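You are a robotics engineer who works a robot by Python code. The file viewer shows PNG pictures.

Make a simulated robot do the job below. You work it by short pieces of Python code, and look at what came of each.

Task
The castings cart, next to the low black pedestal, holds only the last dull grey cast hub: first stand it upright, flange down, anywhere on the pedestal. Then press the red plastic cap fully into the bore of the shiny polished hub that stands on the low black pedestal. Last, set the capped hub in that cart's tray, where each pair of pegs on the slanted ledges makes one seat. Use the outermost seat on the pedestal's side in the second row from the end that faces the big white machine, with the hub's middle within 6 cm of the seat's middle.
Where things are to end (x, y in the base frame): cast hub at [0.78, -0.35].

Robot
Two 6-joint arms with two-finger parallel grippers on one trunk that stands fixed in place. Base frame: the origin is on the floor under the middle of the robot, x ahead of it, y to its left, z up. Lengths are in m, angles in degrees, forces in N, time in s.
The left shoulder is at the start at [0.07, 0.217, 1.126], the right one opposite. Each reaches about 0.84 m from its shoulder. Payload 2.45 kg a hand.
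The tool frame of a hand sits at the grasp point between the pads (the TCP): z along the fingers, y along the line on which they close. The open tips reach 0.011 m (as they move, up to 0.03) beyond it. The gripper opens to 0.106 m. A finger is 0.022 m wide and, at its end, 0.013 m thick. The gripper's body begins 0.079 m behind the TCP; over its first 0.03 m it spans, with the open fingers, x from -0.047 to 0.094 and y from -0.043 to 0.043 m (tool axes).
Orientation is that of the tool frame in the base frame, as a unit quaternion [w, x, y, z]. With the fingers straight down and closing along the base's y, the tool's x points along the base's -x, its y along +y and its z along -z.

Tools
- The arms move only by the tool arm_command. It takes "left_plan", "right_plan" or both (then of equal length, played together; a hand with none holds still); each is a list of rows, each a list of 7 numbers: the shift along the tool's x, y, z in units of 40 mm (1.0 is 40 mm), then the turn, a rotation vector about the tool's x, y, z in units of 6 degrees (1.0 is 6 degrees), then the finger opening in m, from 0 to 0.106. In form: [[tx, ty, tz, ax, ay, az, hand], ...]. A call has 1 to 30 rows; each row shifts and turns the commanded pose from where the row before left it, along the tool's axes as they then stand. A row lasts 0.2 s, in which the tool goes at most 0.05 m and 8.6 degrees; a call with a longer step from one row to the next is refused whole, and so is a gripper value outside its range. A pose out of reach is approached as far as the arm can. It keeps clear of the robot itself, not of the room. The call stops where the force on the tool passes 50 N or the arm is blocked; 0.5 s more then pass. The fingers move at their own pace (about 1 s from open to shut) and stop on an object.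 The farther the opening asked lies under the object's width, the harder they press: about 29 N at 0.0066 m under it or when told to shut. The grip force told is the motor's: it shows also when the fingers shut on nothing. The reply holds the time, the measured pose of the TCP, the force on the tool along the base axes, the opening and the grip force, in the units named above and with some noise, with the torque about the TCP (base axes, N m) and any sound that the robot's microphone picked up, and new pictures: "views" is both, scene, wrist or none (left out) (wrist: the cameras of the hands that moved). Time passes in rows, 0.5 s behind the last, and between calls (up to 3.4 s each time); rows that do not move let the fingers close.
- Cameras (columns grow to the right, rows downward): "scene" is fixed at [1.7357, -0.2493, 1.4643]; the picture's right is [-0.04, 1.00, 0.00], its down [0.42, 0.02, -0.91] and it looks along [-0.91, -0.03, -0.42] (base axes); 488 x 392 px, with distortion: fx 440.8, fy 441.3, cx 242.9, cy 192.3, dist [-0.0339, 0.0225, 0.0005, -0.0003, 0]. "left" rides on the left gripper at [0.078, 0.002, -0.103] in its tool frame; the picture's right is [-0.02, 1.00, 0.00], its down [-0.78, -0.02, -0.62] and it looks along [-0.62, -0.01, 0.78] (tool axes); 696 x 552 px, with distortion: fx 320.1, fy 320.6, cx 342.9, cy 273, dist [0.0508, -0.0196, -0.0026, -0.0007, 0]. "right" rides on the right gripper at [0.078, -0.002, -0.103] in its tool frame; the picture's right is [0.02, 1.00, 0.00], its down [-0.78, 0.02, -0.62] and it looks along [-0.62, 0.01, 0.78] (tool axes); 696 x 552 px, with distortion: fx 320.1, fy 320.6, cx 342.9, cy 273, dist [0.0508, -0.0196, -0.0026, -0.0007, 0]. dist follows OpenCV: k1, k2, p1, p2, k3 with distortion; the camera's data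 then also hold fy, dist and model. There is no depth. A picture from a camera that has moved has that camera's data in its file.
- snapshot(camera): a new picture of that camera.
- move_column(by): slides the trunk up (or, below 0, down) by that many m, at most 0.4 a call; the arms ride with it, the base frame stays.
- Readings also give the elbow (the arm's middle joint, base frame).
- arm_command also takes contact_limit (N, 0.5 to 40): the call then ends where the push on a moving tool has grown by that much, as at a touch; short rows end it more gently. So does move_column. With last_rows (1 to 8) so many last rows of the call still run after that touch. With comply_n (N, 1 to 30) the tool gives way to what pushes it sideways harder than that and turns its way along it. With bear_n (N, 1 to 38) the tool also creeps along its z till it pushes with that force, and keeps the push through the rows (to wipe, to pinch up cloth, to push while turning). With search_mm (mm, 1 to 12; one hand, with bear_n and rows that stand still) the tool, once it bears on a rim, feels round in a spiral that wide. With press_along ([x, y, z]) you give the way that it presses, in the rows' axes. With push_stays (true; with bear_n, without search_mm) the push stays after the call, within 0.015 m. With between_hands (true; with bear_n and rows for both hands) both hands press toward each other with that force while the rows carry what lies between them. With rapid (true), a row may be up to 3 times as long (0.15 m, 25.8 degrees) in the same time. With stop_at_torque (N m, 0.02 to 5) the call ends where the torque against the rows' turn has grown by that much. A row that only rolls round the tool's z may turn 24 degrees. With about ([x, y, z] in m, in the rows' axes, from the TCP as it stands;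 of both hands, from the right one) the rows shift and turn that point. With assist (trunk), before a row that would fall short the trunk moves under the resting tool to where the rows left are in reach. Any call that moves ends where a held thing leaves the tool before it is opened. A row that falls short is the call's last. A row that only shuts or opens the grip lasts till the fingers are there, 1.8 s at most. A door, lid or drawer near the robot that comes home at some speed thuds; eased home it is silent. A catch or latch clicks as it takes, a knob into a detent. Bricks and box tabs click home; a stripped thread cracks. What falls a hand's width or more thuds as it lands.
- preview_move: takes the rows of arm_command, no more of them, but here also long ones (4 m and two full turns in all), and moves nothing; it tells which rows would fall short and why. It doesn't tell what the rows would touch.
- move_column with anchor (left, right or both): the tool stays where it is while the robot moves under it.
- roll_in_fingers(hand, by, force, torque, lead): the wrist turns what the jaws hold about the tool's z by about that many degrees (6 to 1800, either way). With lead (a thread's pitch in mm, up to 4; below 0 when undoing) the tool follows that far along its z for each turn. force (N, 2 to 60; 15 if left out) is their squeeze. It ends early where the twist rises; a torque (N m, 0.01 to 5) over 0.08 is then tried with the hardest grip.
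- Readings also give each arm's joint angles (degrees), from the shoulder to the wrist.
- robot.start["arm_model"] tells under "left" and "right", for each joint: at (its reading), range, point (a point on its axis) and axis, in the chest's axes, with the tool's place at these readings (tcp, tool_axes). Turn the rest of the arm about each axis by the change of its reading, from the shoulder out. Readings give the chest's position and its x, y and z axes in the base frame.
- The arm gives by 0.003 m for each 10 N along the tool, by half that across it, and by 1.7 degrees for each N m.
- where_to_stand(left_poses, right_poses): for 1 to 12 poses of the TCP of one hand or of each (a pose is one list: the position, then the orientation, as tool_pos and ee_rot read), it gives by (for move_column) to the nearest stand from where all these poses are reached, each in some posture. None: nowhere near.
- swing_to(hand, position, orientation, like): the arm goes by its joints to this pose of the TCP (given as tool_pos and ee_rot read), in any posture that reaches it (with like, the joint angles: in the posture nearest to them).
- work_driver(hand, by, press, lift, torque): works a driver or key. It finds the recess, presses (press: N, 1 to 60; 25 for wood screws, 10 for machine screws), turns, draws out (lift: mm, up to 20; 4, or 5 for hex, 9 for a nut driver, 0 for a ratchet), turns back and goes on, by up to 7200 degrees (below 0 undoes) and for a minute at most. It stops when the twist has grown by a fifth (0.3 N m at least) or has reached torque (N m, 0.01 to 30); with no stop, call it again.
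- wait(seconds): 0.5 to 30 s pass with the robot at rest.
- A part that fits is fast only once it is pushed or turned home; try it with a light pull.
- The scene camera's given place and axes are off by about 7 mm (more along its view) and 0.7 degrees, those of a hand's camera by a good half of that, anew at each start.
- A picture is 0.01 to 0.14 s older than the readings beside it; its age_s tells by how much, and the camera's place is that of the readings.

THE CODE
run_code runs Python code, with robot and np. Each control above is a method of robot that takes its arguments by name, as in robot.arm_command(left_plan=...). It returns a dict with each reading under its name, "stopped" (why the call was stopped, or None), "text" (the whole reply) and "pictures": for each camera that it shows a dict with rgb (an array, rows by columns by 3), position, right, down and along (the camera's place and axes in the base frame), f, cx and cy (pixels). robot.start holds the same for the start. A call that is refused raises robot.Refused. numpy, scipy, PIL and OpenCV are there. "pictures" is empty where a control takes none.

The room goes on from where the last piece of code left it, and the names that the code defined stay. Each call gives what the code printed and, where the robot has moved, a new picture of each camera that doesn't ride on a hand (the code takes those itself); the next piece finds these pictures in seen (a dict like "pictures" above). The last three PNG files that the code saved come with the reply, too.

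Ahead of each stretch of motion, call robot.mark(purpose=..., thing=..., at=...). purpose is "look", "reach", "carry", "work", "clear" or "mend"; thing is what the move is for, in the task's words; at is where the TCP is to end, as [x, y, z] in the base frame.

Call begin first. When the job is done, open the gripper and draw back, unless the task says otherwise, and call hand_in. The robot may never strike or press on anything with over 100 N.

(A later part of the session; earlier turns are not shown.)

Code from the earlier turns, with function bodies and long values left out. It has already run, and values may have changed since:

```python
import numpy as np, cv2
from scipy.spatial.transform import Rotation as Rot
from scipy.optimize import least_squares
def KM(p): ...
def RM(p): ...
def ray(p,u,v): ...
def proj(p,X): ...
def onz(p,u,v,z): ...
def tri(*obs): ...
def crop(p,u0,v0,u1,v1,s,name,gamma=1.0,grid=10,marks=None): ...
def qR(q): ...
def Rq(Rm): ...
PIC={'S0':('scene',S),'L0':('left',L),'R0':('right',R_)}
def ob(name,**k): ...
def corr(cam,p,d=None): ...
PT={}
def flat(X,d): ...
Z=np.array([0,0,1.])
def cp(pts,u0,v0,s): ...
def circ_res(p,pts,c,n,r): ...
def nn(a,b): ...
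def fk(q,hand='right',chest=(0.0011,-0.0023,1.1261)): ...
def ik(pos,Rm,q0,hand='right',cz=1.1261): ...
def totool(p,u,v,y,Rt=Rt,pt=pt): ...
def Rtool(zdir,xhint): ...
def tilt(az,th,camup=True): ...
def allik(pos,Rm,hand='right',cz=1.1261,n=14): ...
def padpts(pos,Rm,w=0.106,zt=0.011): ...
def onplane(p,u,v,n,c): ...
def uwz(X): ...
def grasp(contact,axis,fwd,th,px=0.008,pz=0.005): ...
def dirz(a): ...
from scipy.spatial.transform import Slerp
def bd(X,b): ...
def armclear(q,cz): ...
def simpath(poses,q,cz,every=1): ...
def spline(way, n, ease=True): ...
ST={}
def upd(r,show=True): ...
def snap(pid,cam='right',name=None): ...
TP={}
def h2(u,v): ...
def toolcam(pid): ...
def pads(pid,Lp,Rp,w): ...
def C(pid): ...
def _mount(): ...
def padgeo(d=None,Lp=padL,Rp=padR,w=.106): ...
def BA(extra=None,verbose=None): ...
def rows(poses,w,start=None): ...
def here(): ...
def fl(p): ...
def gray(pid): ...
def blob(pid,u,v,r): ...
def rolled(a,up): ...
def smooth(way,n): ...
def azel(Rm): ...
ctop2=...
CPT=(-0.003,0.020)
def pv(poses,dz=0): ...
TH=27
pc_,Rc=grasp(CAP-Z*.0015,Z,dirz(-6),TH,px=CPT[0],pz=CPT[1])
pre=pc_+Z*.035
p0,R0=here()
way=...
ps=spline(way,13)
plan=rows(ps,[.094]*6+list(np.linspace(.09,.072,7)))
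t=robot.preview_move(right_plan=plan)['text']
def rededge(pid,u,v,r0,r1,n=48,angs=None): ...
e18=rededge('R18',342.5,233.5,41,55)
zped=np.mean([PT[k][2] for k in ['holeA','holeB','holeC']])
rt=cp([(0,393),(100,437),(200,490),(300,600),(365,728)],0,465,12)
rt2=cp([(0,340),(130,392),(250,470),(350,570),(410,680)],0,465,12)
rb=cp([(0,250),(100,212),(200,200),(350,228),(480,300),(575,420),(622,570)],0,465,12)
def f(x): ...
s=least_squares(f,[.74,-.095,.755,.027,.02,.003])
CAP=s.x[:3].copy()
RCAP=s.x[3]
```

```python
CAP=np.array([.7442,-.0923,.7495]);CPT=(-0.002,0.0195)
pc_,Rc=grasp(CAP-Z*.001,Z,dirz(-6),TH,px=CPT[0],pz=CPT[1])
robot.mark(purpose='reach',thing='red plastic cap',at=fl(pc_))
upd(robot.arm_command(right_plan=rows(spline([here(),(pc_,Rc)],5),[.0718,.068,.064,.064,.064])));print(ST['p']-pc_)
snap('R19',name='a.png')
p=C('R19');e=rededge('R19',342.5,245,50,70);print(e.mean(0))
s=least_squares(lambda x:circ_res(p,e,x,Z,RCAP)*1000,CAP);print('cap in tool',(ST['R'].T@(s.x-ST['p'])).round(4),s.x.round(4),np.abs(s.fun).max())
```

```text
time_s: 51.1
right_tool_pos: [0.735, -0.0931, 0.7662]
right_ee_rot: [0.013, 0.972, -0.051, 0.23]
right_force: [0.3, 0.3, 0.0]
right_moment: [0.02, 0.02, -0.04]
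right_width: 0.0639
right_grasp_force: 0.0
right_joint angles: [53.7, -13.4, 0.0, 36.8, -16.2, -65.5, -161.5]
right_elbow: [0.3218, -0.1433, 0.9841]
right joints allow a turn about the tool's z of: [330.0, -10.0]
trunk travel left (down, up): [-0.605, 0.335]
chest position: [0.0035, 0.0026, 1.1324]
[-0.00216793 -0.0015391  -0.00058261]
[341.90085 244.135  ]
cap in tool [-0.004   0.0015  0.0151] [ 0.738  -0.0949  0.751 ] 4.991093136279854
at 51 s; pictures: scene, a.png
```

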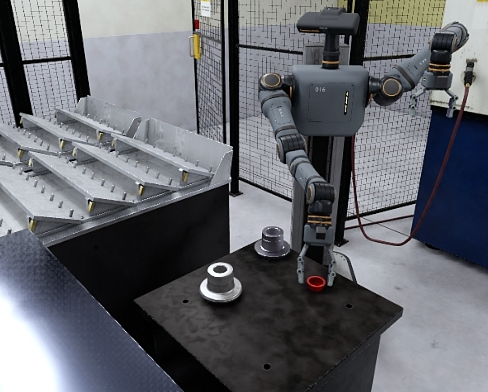

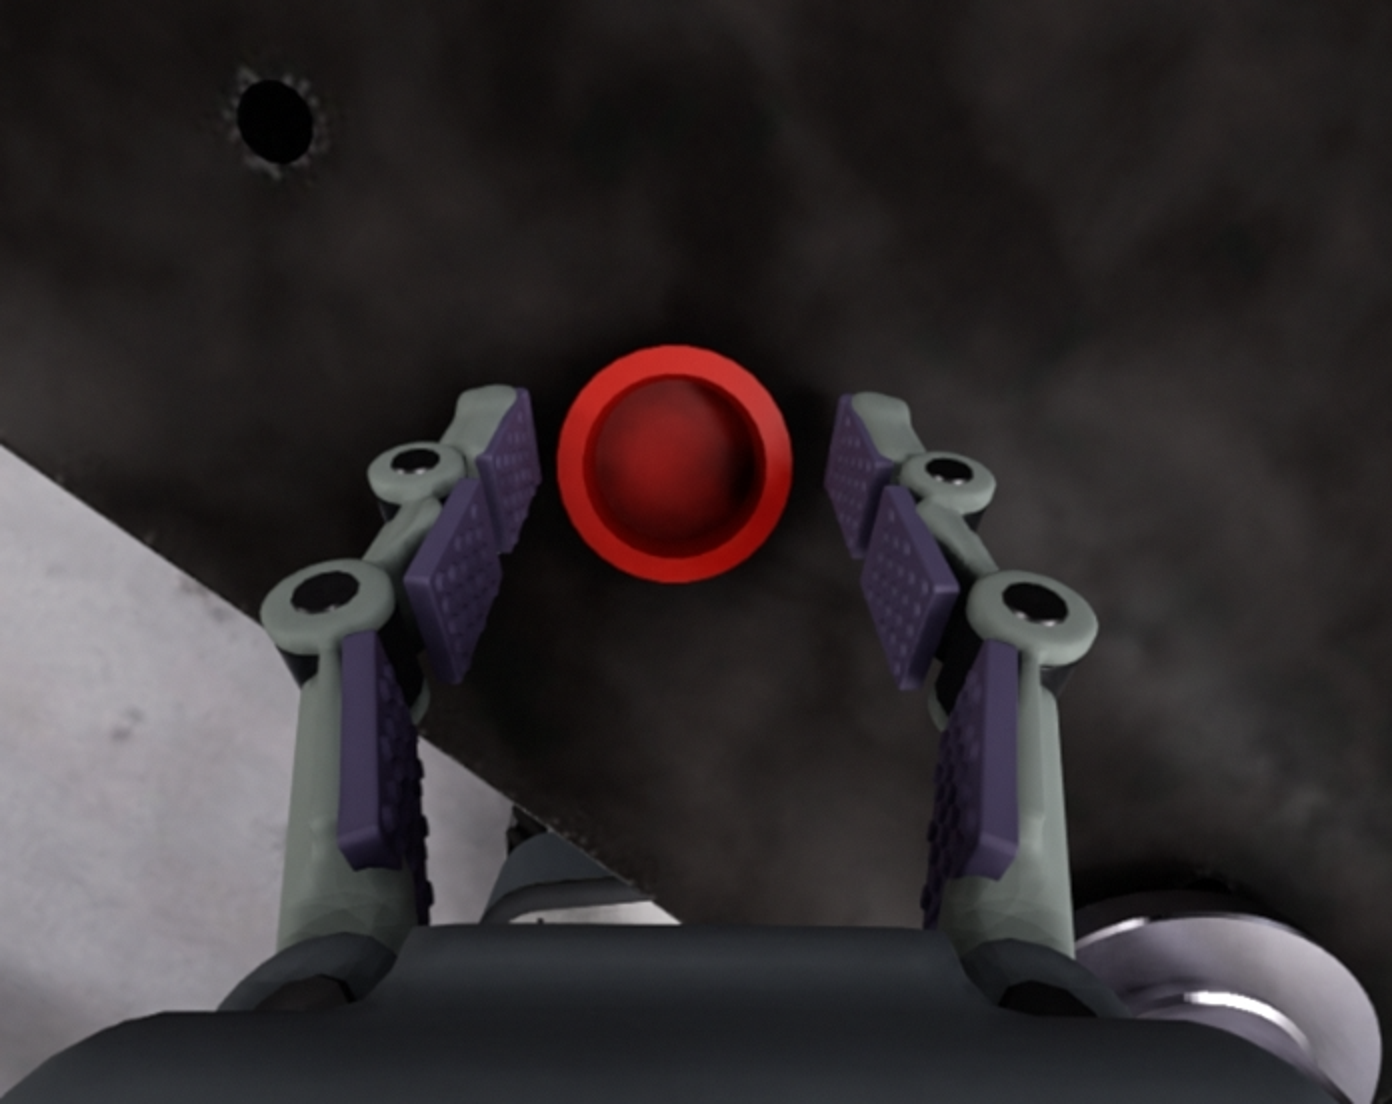

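```python
def capfit(pid,u,v,r0,r1,angs=None):
    p=C(pid);e=rededge(pid,u,v,r0,r1,angs=angs)
    s=least_squares(lambda x:circ_res(p,e,x,Z,RCAP)*1000,CAP if 'capseed' not in globals() else capseed,loss='soft_l1',f_scale=.2)
    pt_,Rt_=TP[pid];print(pid,'cap in tool',(Rt_.T@(s.x-pt_)).round(4),s.x.round(4),np.abs(s.fun).max().round(2),e.mean(0).round(1));return s.x
c=capfit('R19',337.3,232,52,66)
WC=0.046
upd(robot.arm_command(right_plan=[[0,0,0,0,0,0,WC]]))
snap('R20',name='a.png')
```

```text
R19 cap in tool [-0.0011 -0.0005  0.0198] [ 0.7429 -0.0934  0.748 ] 0.09 [337.  231.7]
time_s: 52.5
right_tool_pos: [0.7348, -0.0934, 0.7661]
right_ee_rot: [0.014, 0.971, -0.052, 0.233]
right_force: [-0.5, 0.5, 0.8]
right_mean force: [-0.11, -0.21, 0.63]
right_moment: [0.03, 0.05, -0.02]
right_width: 0.0494
right_grasp_force: 11.2
right_joint angles: [53.2, -13.5, 0.0, 37.5, -16.5, -65.5, -161.5]
right_elbow: [0.3165, -0.1455, 0.9837]
right joints allow a turn about the tool's z of: [330.0, -10.0]
trunk travel left (down, up): [-0.605, 0.335]
chest position: [0.0033, 0.0026, 1.1324]
at 53 s; pictures: scene, a.png
```

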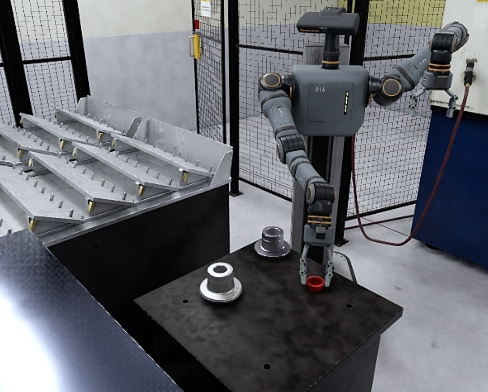

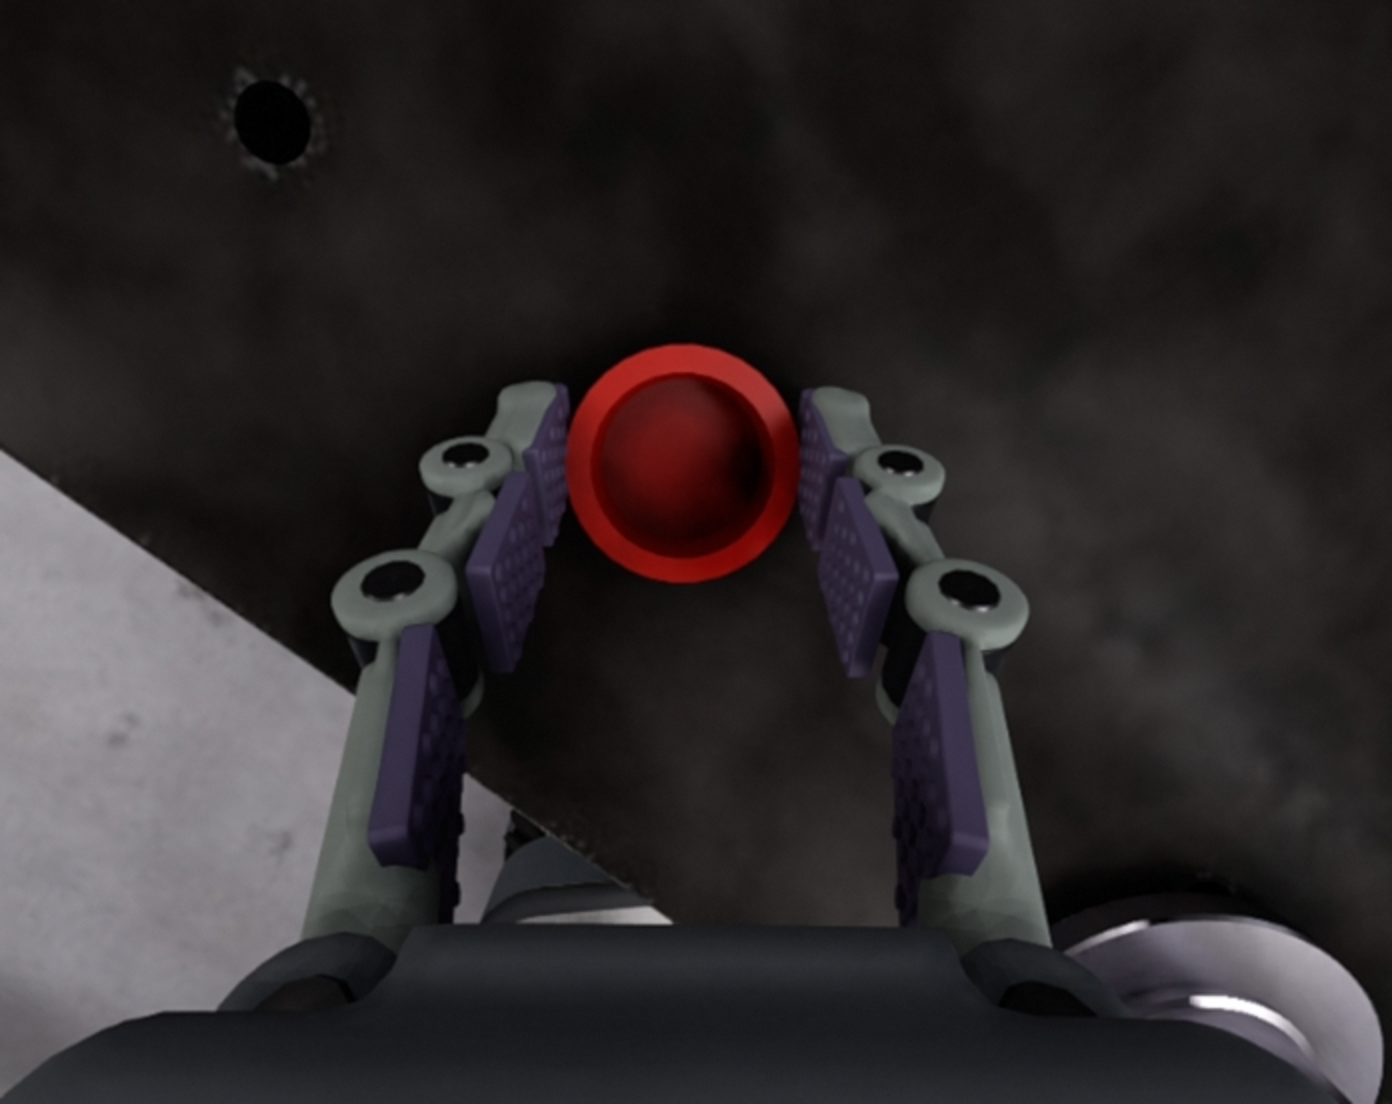

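```python
c=capfit('R20',341.3,231.5,52,64,angs=np.r_[np.linspace(.4,2.74,20),np.linspace(3.54,5.88,20)])
CAPT=np.array([-0.001,0.0,0.0195])
Rh=Rot.from_euler('z',-18-azel(ST['R'])[0],degrees=True).as_matrix()@ST['R'];print(azel(ST['R']))
POL=PT['pol'].copy()
ph=POL+Z*.012-Rh@CAPT
hov=ph+Z*.04+dirz(-10)*.064
robot.mark(purpose='carry',thing='red plastic cap',at=fl(ph))
upd(robot.move_column(by=0.17),False);print(ST['p'],ST['cz'],ST['r']['right_width'])
ps=smooth([here(),(hov,Rh)],8)
simpath(ps+[(ph+Z*.025,Rh),(ph,Rh)],ST['q'],ST['cz'],3)
t=robot.preview_move(right_plan=rows(ps+[(ph+Z*.025,Rh),(ph,Rh)],WC))['text'];print(t);assert t.startswith('every')
upd(robot.arm_command(right_plan=rows(ps,WC)));print(ST['p']-hov)
snap('R21',name='a.png')
```

```text
R20 cap in tool [-0.0007  0.0006  0.0179] [ 0.7422 -0.0949  0.7499] 0.09 [341.1 231.3]
(np.float64(-6.503965607662618), np.float64(26.996624481045828), np.float64(0.1693614900341588))
[ 0.7386 -0.0937  0.9368] 1.3005 0.0494
0 [ 0.734 -0.098  0.934] [  53.  -13.    0.   37.  -16.  -65. -161.] 0.0 (np.float64(0.187), 'elbow-wall')
3 [ 0.678 -0.156  0.904] [  35.  -10.    0.   64.  -16.  -73. -163.] 0.0 (np.float64(0.132), 'elbow-wall')
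6 [ 0.623 -0.213  0.873] [  22.   -5.    0.   79.  -13.  -75. -161.] 0.0 (np.float64(0.11), 'elbow-wall')
9 [ 0.555 -0.206  0.831] [   8.   -7.    0.   90.  -16.  -72. -161.] 0.0 (np.float64(0.118), 'fore-wall')
every row is in reach
time_s: 57.2
right_tool_pos: [0.6167, -0.2169, 0.8705]
right_ee_rot: [0.036, 0.962, -0.148, 0.227]
right_force: [0.2, -0.3, 0.2]
right_moment: [0.01, -0.01, -0.02]
right_width: 0.0494
right_grasp_force: 11.0
right_joint angles: [20.2, -4.4, 0.0, 80.8, -12.6, -75.6, -161.5]
right_elbow: [0.1999, -0.1954, 1.0317]
right joints allow a turn about the tool's z of: [330.0, -10.0]
trunk travel left (down, up): [-0.775, 0.165]
chest position: [0.0041, 0.001, 1.302]
[-1.40663003e-03  5.56372459e-04 -4.49134581e-05]
at 57 s; pictures: scene, a.png
```

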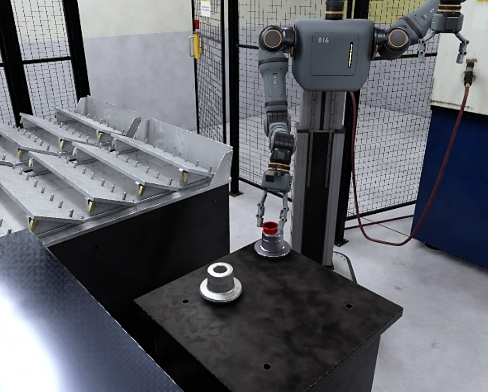

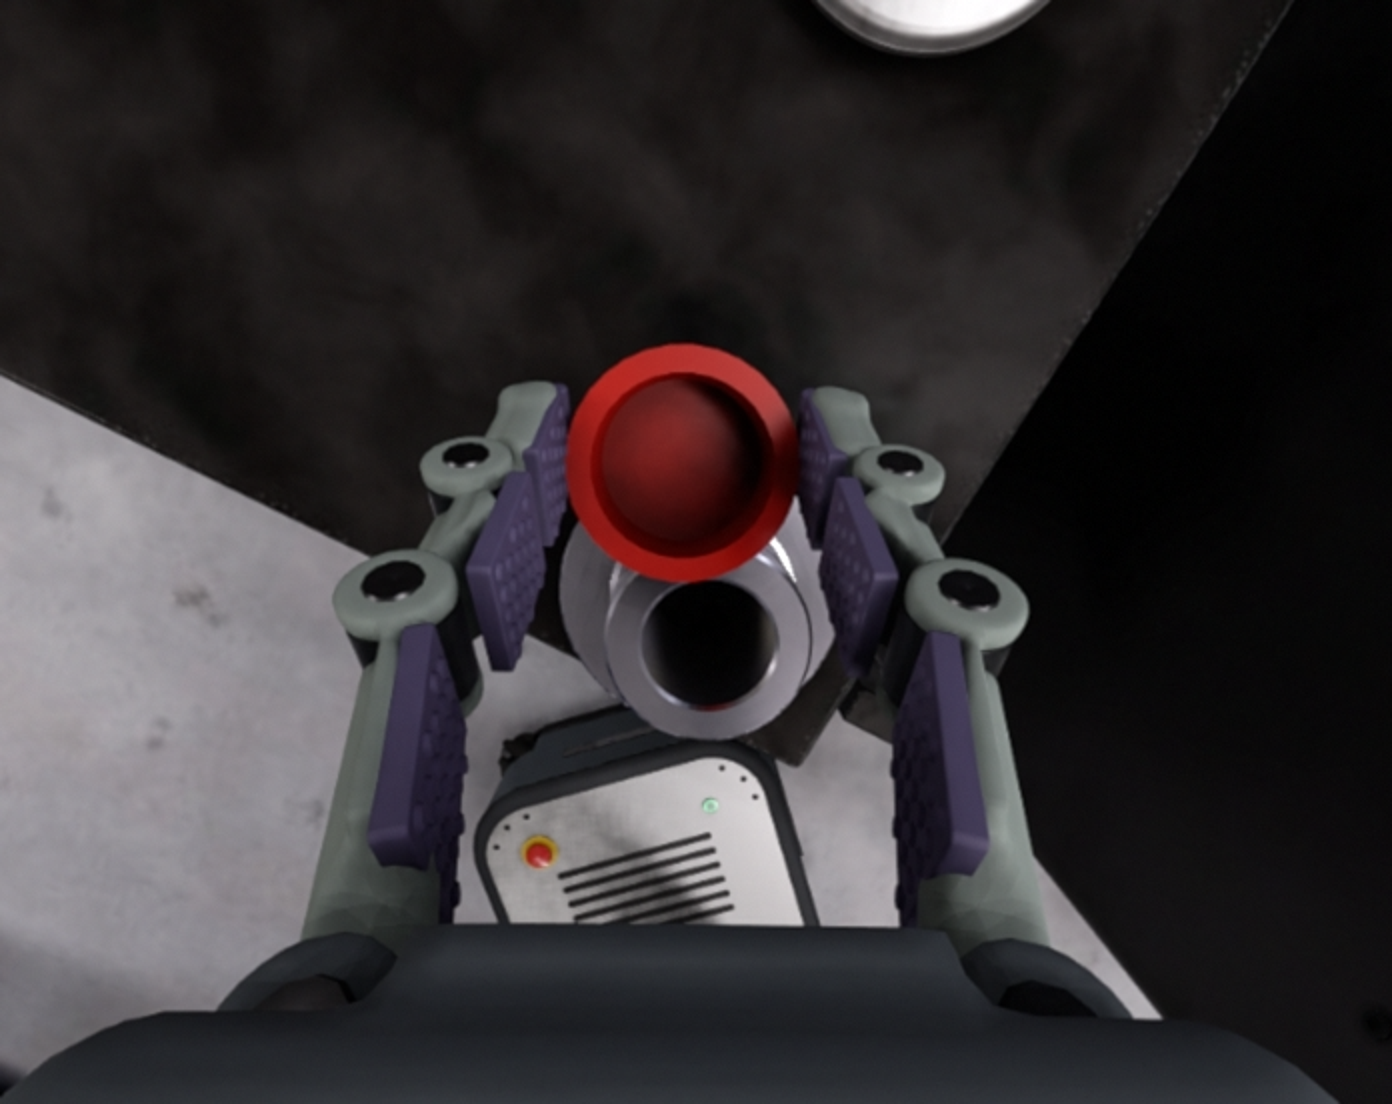

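```python
crop(C('R21'),270,240,430,385,8,'a.png',0.8,10)
```

```text
at 57 s; pictures: a.png
```

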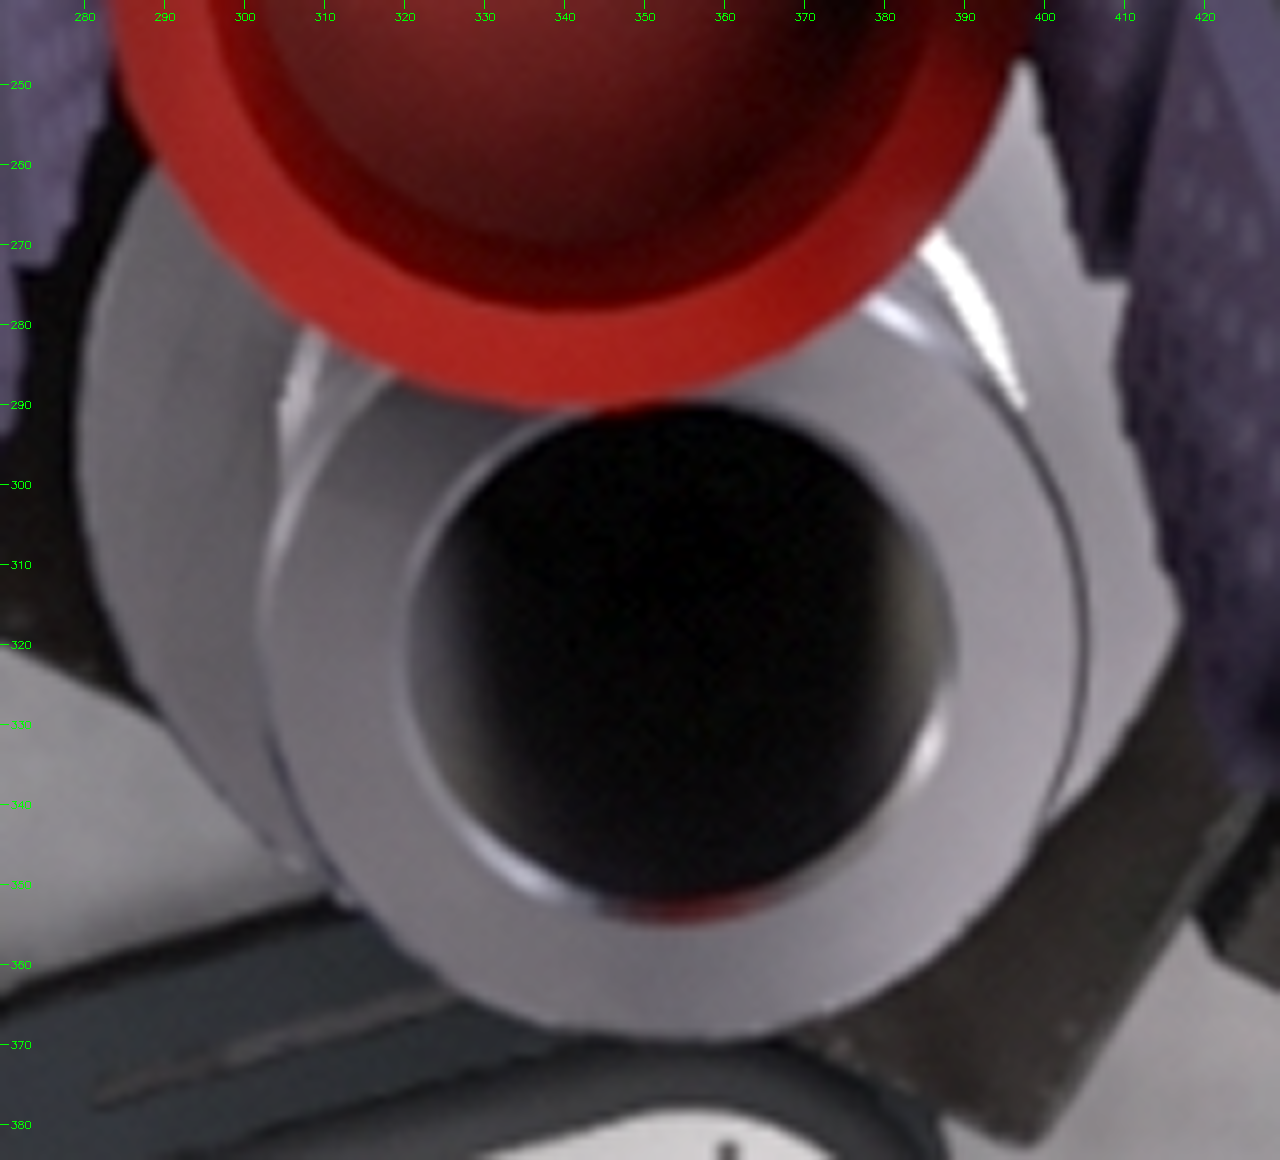

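```python
bi=cp([(392,660),(405,570),(450,475),(530,415),(760,402),(850,455),(925,540),(958,650),(940,755),(880,845),(790,905),(680,927),(570,912),(470,850),(412,760)],270,240,8)
bo=cp([(258,640),(275,530),(330,420),(1000,395),(1060,500),(1088,630),(1075,750),(1020,860),(930,965),(810,1022),(690,1038),(560,1025),(430,975),(330,880),(275,760)],270,240,8)
fe=cp([(160,170),(100,280),(75,420),(85,550),(130,675),(200,780),(1170,650),(1120,740),(1060,808)],270,240,8)
p=C('R21');zt=0.8006
def f(x):
    c=np.array([x[0],x[1],zt]);return np.r_[circ_res(p,bi,c,Z,x[2]),circ_res(p,bo,c,Z,x[3]),circ_res(p,fe,c-Z*x[5],Z,x[4])*.3]*1000
s=least_squares(f,[.56,-.21,.021,.032,.055,.056]);print(s.x.round(4),np.abs(s.fun).max(),PT['pol'].round(4));BORE=np.array([s.x[0],s.x[1],zt]);RFL,HFL=s.x[4:6]
capseed=ST['p']+ST['R']@CAPT
c=capfit('R21',341.3,231.5,52,64,angs=np.r_[np.linspace(.4,2.74,20),np.linspace(3.54,5.88,20)])
dlt=BORE+Z*.025-c;print('move',dlt.round(4))
p0,R0=here()
ps=smooth([here(),(p0+dlt*np.array([.75,.75,.45]),R0),(p0+dlt,R0)],6)
upd(robot.arm_command(right_plan=rows(ps,WC)));print(ST['p']-p0-dlt)
snap('R22');crop(C('R22'),240,130,450,330,6,'a.png',0.8,10)
snap('S22','scene');crop(C('S22'),240,195,305,265,16,'b.png',0.8,10)
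```

```text
[ 0.5625 -0.2085  0.0226  0.0329  0.0571  0.0557] 0.7736143916746776 [ 0.5626 -0.2088  0.8007]
R21 cap in tool [-0.0017 -0.0008  0.0178] [ 0.623  -0.2181  0.8538] 0.4 [341.  231.1]
move [-0.0605  0.0096 -0.0282]
time_s: 58.8
right_tool_pos: [0.5572, -0.2105, 0.843]
right_ee_rot: [0.037, 0.962, -0.148, 0.227]
right_force: [-0.3, -0.8, 0.0]
right_moment: [-0.05, -0.02, -0.01]
right_width: 0.0494
right_grasp_force: 10.8
right_joint angles: [7.8, -6.5, 0.0, 91.9, -14.6, -74.2, -162.2]
right_elbow: [0.139, -0.185, 1.0124]
right joints allow a turn about the tool's z of: [330.0, -10.0]
trunk travel left (down, up): [-0.775, 0.165]
chest position: [0.0037, 0.0011, 1.302]
[ 0.00099322 -0.00318875  0.00073533]
at 59 s; pictures: scene, a.png, b.png
```

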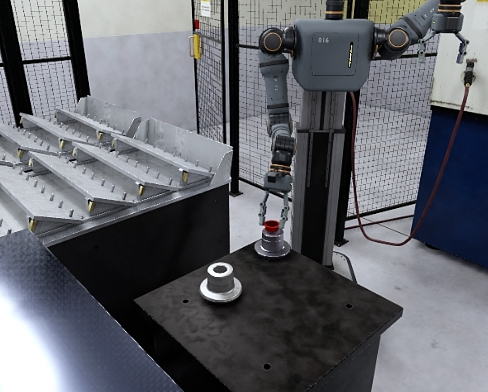

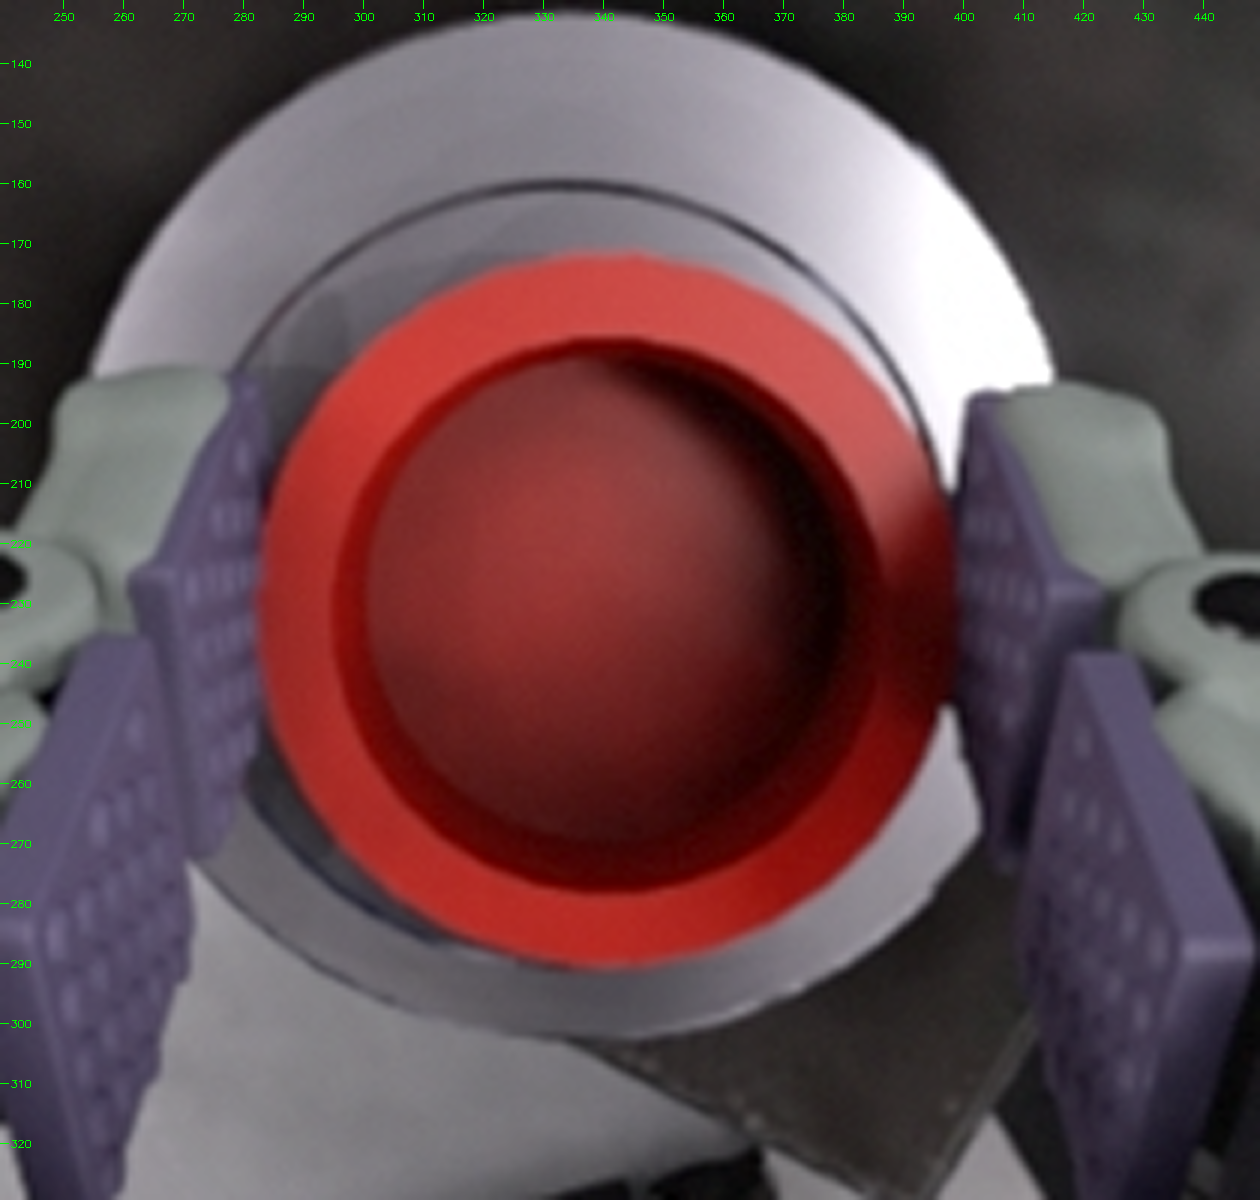

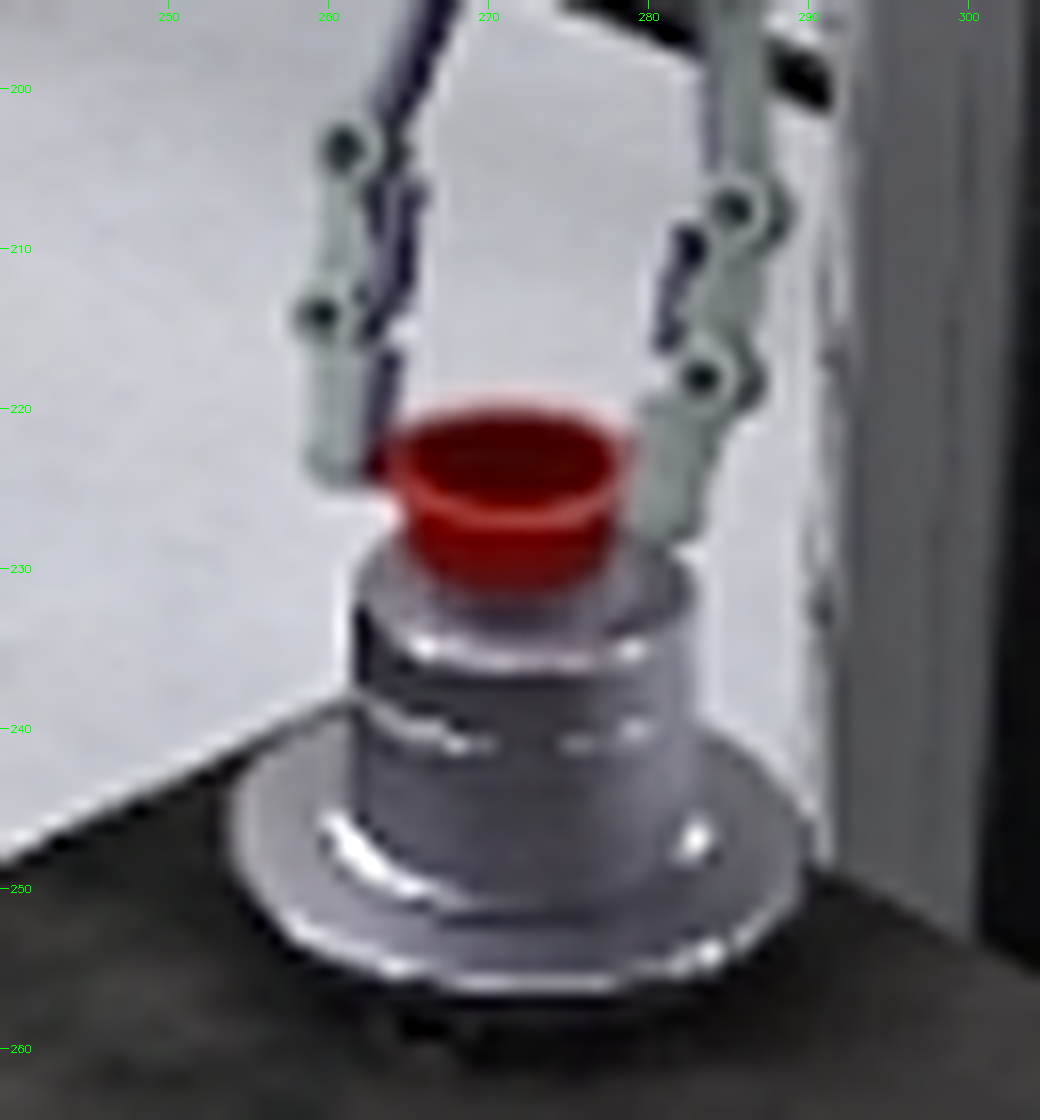

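```python
to=cp([(232,370),(308,268),(420,202),(560,178),(700,200),(822,272),(903,368),(948,480),(247,800),(318,877),(430,942)],240,130,6)
fe=cp([(90,370),(160,215),(300,90),(440,30),(580,10),(760,45),(920,145),(1020,275),(1053,375),(200,875),(330,975),(480,1025),(640,1040),(800,990),(930,895)],240,130,6)
p=C('R22')
s=least_squares(lambda x:circ_res(p,to,np.array([x[0],x[1],zt]),Z,x[2])*1000,[.56,-.21,.033]);print('top',s.x.round(4),np.abs(s.fun).max());b1=s.x
s=least_squares(lambda x:circ_res(p,fe,np.array([x[0],x[1],zt-.0557]),Z,x[2])*1000,[.56,-.21,.056]);print('flange',s.x.round(4),np.abs(s.fun).max())
capseed=ST['p']+ST['R']@CAPT
c=capfit('R22',341.3,231.5,52,64,angs=np.r_[np.linspace(.4,2.74,20),np.linspace(3.54,5.88,20)])
off=np.array([b1[0]-c[0],b1[1]-c[1],0]);print('offset',off.round(4),'rim above top',c[2]-zt)
```

```text
top [ 0.5651 -0.2086  0.0327] 0.27257821913147934
flange [ 0.5648 -0.2084  0.0565] 0.7790105722714282
R22 cap in tool [-0.0026 -0.0011  0.0195] [ 0.5636 -0.2114  0.8244] 0.22 [341.  231.2]
offset [0.0015 0.0028 0.    ] rim above top 0.023828492128680878
at 59 s; pictures: none, as the robot has not moved
```

```python
def darkring(pid,u,v,r0,r1,angs):
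    g=gray(pid);out=[]
    for t in angs:
        rs=np.arange(r0,r1,.1);xs=(u+rs*np.cos(t)).astype(np.float32);ys=(v+rs*np.sin(t)).astype(np.float32)
        pr=cv2.remap(g,xs[None],ys[None],cv2.INTER_LINEAR)[0];sm=cv2.GaussianBlur(pr[None],(0,0),4)[0];k=np.argmin(sm);out.append((xs[k],ys[k]))
    return np.array(out)
upd(robot.wait(seconds=0.5))
snap('R23');crop(C('R23'),240,120,450,320,6,'a.png',0.8,10)
a=gray('R22');b=gray('R23')
for (u0,v0,u1,v1) in [(270,125,400,168),(290,293,380,310)]:
    m=cv2.matchTemplate(b[v0-12:v1+12,u0-12:u1+12],a[v0:v1,u0:u1],cv2.TM_CCOEFF_NORMED);print(np.array(np.unravel_index(m.argmax(),m.shape))[::-1]-12,m.max())
```

```text
time_s: 59.3
right_tool_pos: [0.5571, -0.2105, 0.8429]
right_ee_rot: [0.036, 0.962, -0.148, 0.227]
right_force: [-0.1, 1.1, -0.1]
right_mean force: [0.04, -0.25, 0.31]
right_moment: [-0.01, -0.01, -0.01]
right_width: 0.0494
right_grasp_force: 10.3
right_joint angles: [7.8, -6.5, 0.0, 91.9, -14.6, -74.2, -162.2]
right_elbow: [0.139, -0.185, 1.0124]
trunk travel left (down, up): [-0.775, 0.165]
chest position: [0.0037, 0.0011, 1.302]
[ 1 -1] 0.99644
[1 0] 0.994207
at 59 s; pictures: scene, a.png
```

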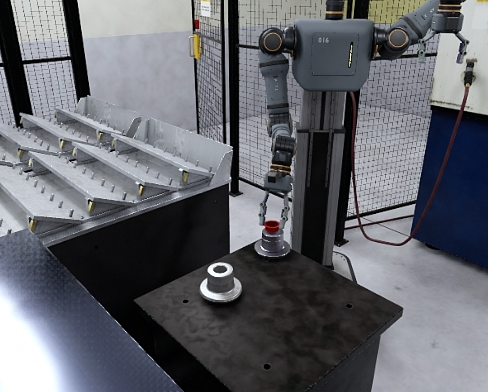

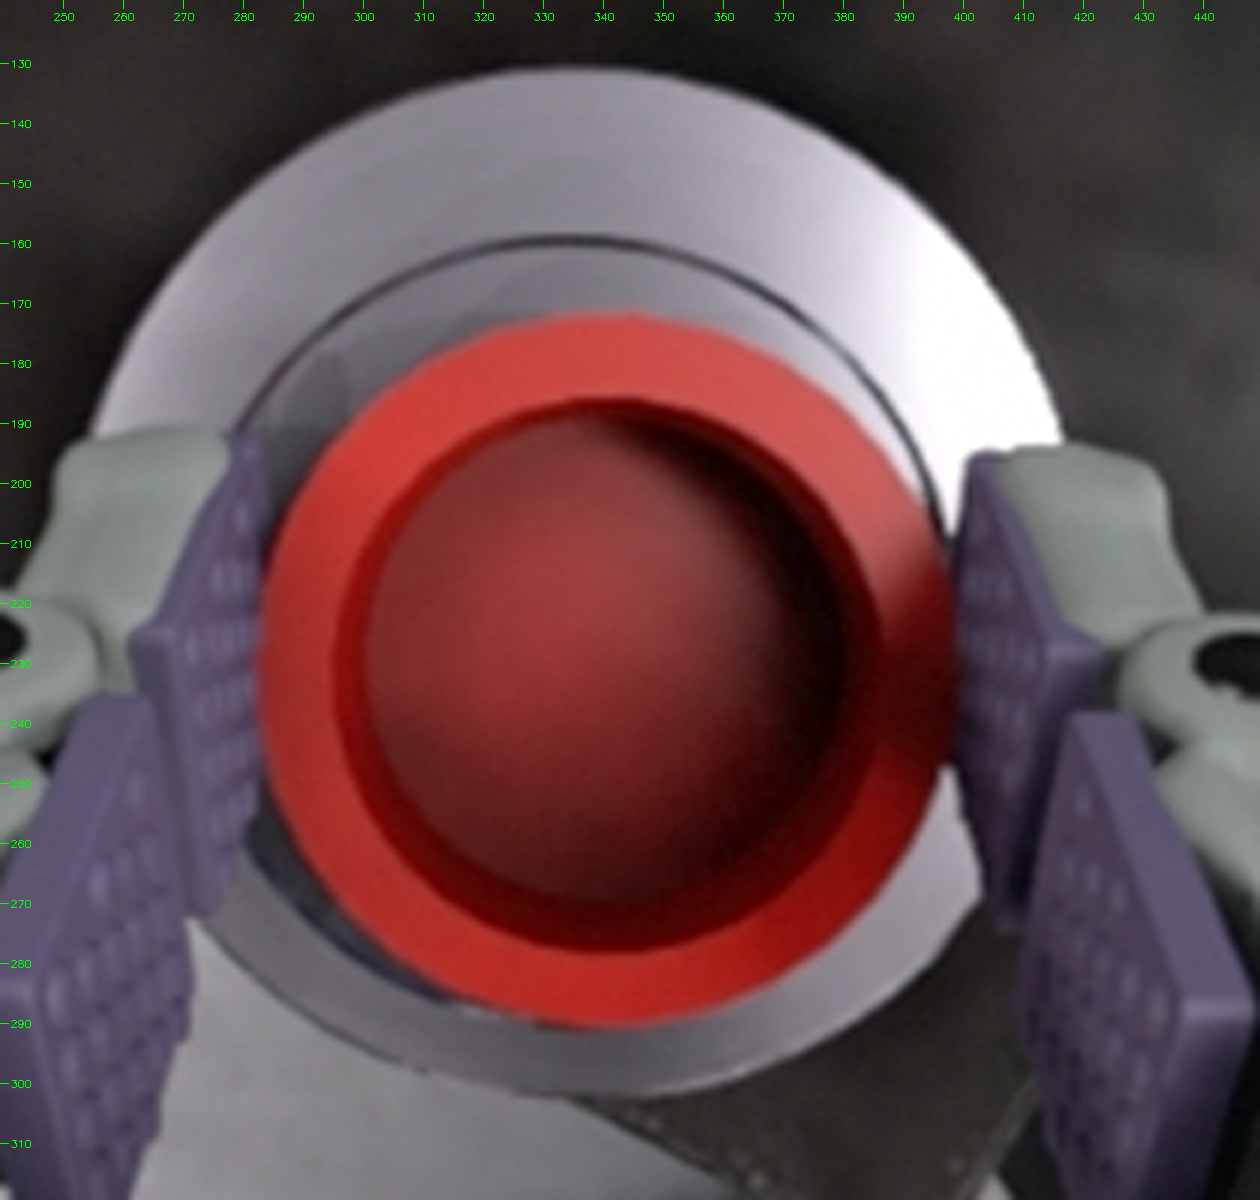

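```python
off=np.array([.0016,.0024,0]);p0,R0=here()
ps=[(p0+off*a-Z*b,R0) for a,b in [(.7,.0005),(1,.002),(1,.005),(1,.008),(1,.011),(1,.013)]]
upd(robot.arm_command(right_plan=rows(ps,WC),contact_limit=4));print(ST['r']['stopped'],ST['p']-p0)
snap('R24');crop(C('R24'),240,120,450,320,6,'a.png',0.8,10)
snap('S24','scene');crop(C('S24'),240,195,305,265,16,'b.png',0.8,10)
```

```text
time_s: 61.0
right_tool_pos: [0.5594, -0.2056, 0.8354]
right_ee_rot: [0.038, 0.962, -0.149, 0.228]
right_force: [0.7, -1.3, -0.5]
right_moment: [-0.03, -0.05, -0.02]
right_width: 0.0494
right_grasp_force: 11.2
right_joint angles: [8.0, -7.0, 0.0, 90.5, -15.3, -72.9, -161.9]
right_elbow: [0.1398, -0.1824, 1.0116]
right joints allow a turn about the tool's z of: [330.0, -10.0]
trunk travel left (down, up): [-0.775, 0.165]
chest position: [0.004, 0.0009, 1.302]
stopped in row 6 (right hand): the force on the tool changed by as much as was asked; the commanded pose now lies on the row's line, as far along as the tool got
stopped in row 6 (right hand): the force on the tool changed by as much as was asked; the commanded pose now lies on the row's line, as far along as the tool got [ 0.0023  0.0049 -0.0075]
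at 61 s; pictures: scene, a.png, b.png
```

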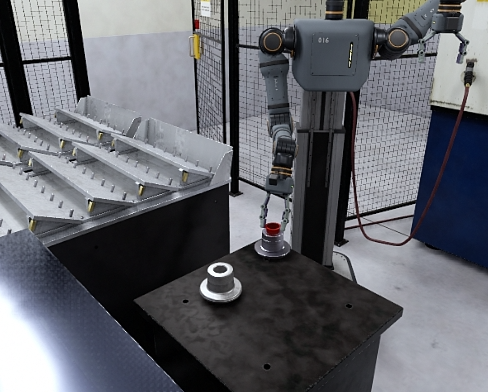

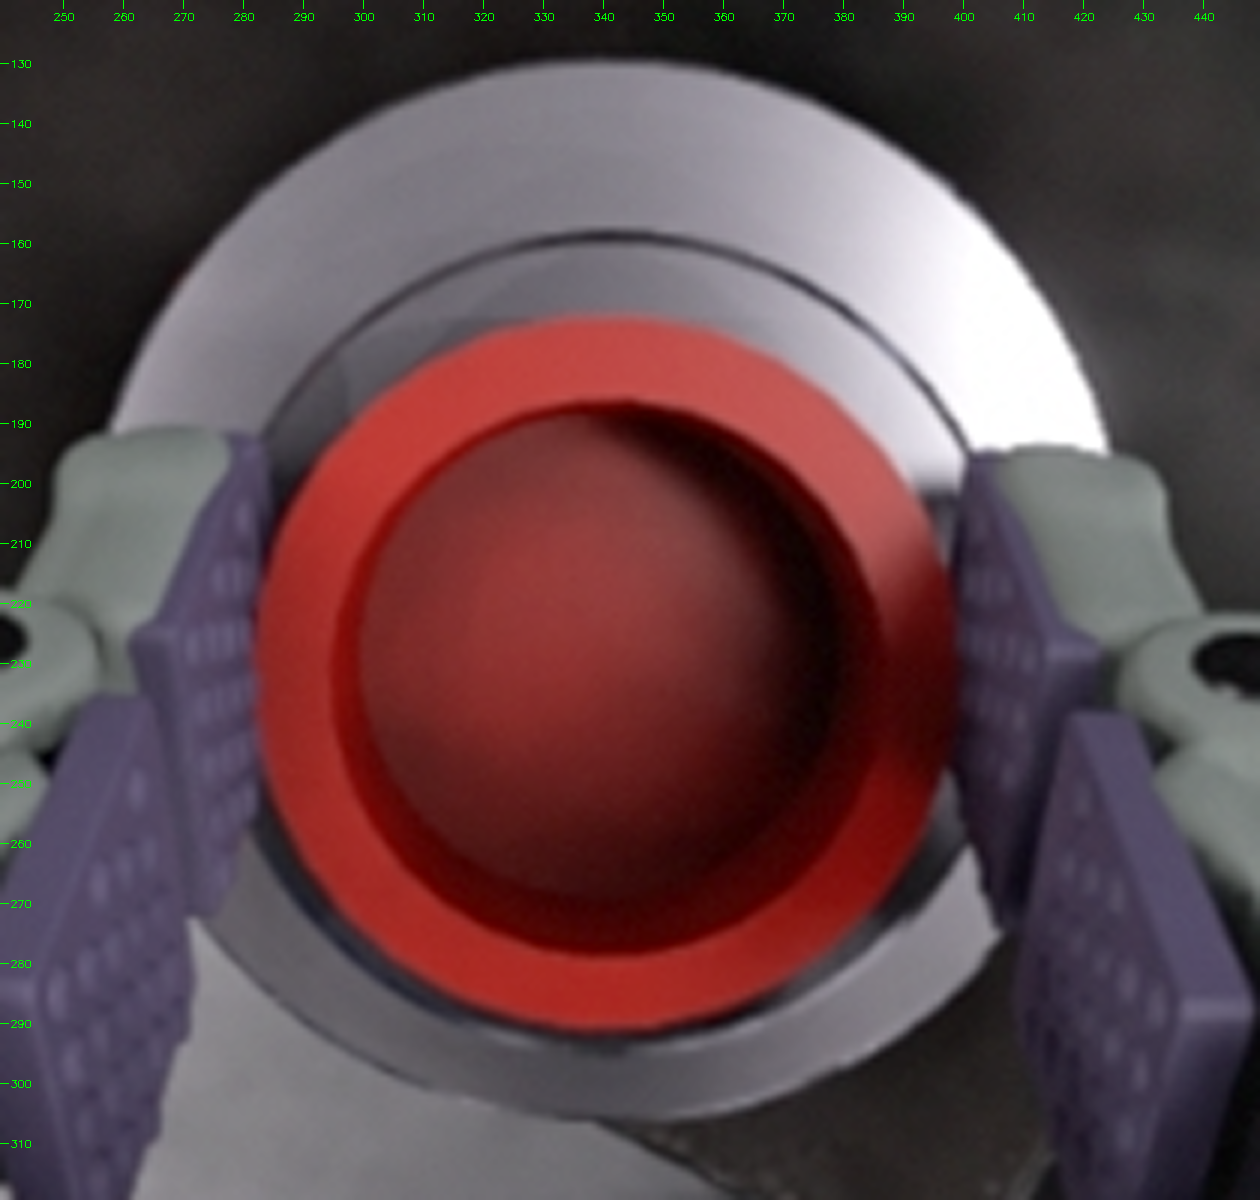

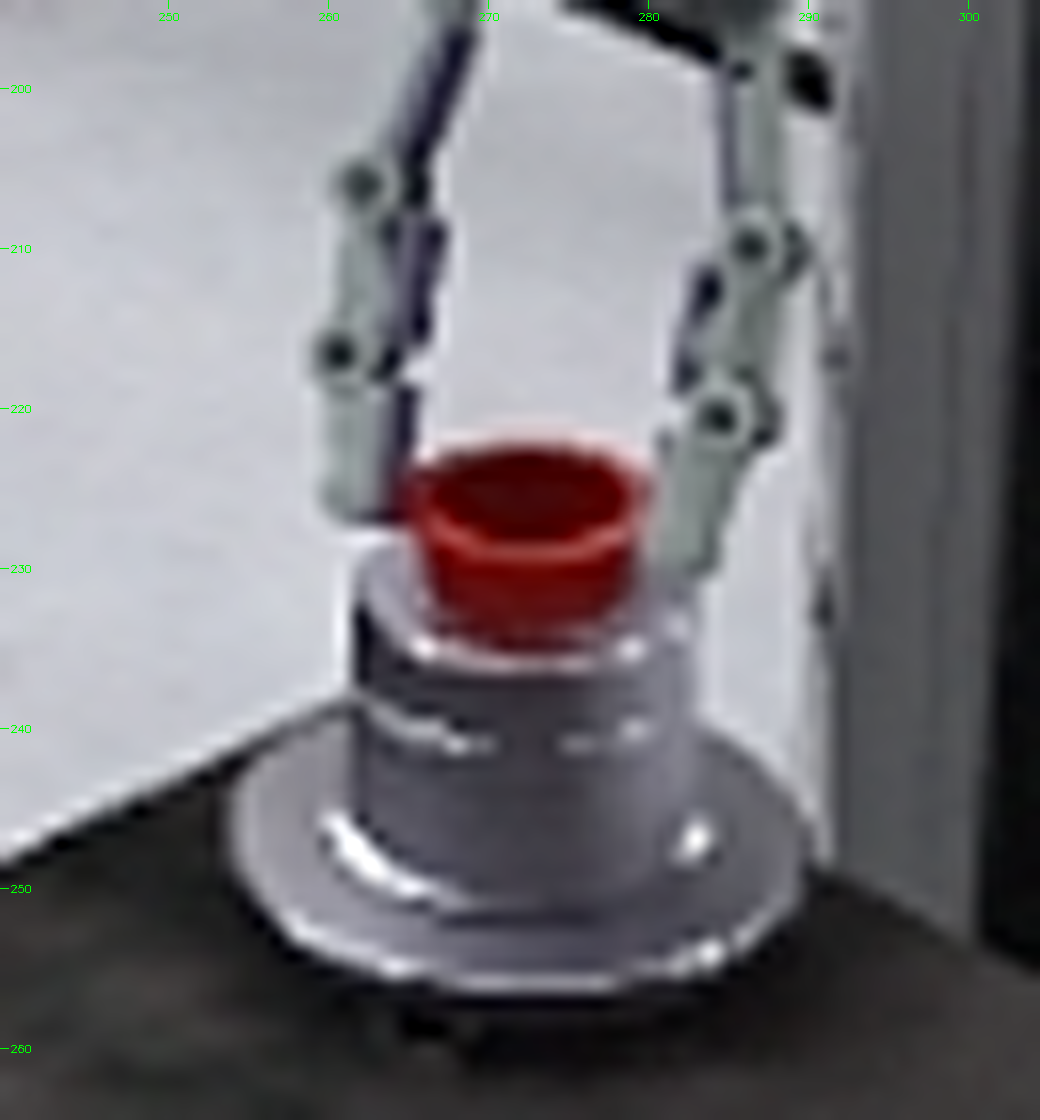

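```python
def edges(img,u,v,r0,r1,angs,sign):
    out=[]
    for t in angs:
        rs=np.arange(r0,r1,.1);xs=(u+rs*np.cos(t)).astype(np.float32);ys=(v+rs*np.sin(t)).astype(np.float32)
        pr=cv2.remap(img,xs[None],ys[None],cv2.INTER_LINEAR)[0];g=np.gradient(cv2.GaussianBlur(pr[None],(0,0),6)[0])*sign;g[:8]=g[-8:]=-9;k=np.argmax(g);out.append((xs[k],ys[k]))
    return np.array(out)
def circ2(e):
    s=least_squares(lambda x:np.hypot(e[:,0]-x[0],e[:,1]-x[1])-x[2],[*e.mean(0),40],loss='soft_l1',f_scale=.3);return s.x.round(2)
for k in ['R20','R23','R24']:
    a=PIC[k][1]['rgb'].astype(np.float32);A=np.linspace(0,2*np.pi,60,endpoint=False)
    ri=edges(a[...,0],341,232,43,50,A,1);fo=edges(a[...,1]+a[...,2],340.5,228.5,36,44,np.radians(np.linspace(90,260,30)),-1)
    print(k,'rim inner',circ2(ri),'floor',circ2(fo),'rim outer',circ2(rededge(k,341.3,231.5,52,64,angs=np.r_[np.linspace(.4,2.74,20),np.linspace(3.54,5.88,20)])))
p=C('R24')
to=cp([(262,428),(340,325),(460,255),(610,229),(770,262),(890,345),(972,452),(252,840),(320,935),(450,1022),(610,1053),(780,1015),(900,925),(965,850)],240,120,6)
s=least_squares(lambda x:circ_res(p,to,np.array([x[0],x[1],zt]),Z,x[2])*1000,[.56,-.21,.033]);print('top',s.x.round(4),np.abs(s.fun).max());b1=s.x
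capseed=ST['p']+ST['R']@CAPT
c=capfit('R24',341.3,231.5,52,64,angs=np.r_[np.linspace(.4,2.74,20),np.linspace(3.54,5.88,20)])
print('offset',(b1[:2]-c[:2]).round(4),'rim above top',c[2]-zt)
```

```text
R20 rim inner [340.91 232.23  46.24] floor [340.56 229.07  39.99] rim outer [340.78 231.12  59.48]
R23 rim inner [340.89 232.13  46.19] floor [340.98 229.28  40.44] rim outer [340.52 231.1   59.04]
R24 rim inner [340.82 232.6   46.24] floor [339.79 228.77  40.24] rim outer [340.49 231.58  59.25]
top [ 0.5649 -0.2102  0.0325] 0.3427560089773046
R24 cap in tool [-0.0026  0.0023  0.0187] [ 0.5644 -0.2098  0.8176] 0.13 [341.  231.5]
offset [ 0.0004 -0.0004] rim above top 0.016959683772661105
at 61 s; pictures: none, as the robot has not moved
```

```python
robot.mark(purpose='work',thing='red plastic cap',at=fl(ST['p']-Z*.006))
p0,R0=here();off=np.array([.0003,-.0006,0])
ps=[(p0+off-Z*b,R0) for b in [.001,.0025,.004,.0055,.007]]
upd(robot.arm_command(right_plan=rows(ps,WC),contact_limit=7));print(ST['r']['stopped'],ST['p']-p0)
snap('R25');crop(C('R25'),240,120,450,320,6,'a.png',0.8,10)
snap('S25','scene');crop(C('S25'),240,195,305,265,16,'b.png',0.8,10)
def capcirc(k,u=341,v=232):
    a=PIC[k][1]['rgb'].astype(np.float32);A=np.linspace(0,2*np.pi,60,endpoint=False)
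    ri=edges(a[...,0],u,v,43,50,A,1);fo=edges(a[...,1]+a[...,2],u-.5,v-3.5,36,44,np.radians(np.linspace(90,260,30)),-1)
    print(k,'rim inner',circ2(ri),'floor',circ2(fo))
capcirc('R25')
```

```text
time_s: 62.4
right_tool_pos: [0.5589, -0.2083, 0.8327]
right_ee_rot: [0.037, 0.962, -0.148, 0.228]
right_force: [0.6, -2.6, 3.1]
right_moment: [-0.04, -0.02, 0.0]
right_width: 0.0483
right_grasp_force: 9.1
right_joint angles: [8.0, -6.8, 0.0, 89.5, -15.3, -72.0, -161.6]
right_elbow: [0.1428, -0.1816, 1.0131]
right joints allow a turn about the tool's z of: [330.0, -10.0]
trunk travel left (down, up): [-0.775, 0.165]
chest position: [0.0019, 0.0013, 1.3014]
None [-0.0005 -0.0027 -0.0027]
R25 rim inner [340.69 234.55  46.66] floor [339.82 229.58  39.88]
at 62 s; pictures: scene, a.png, b.png
```

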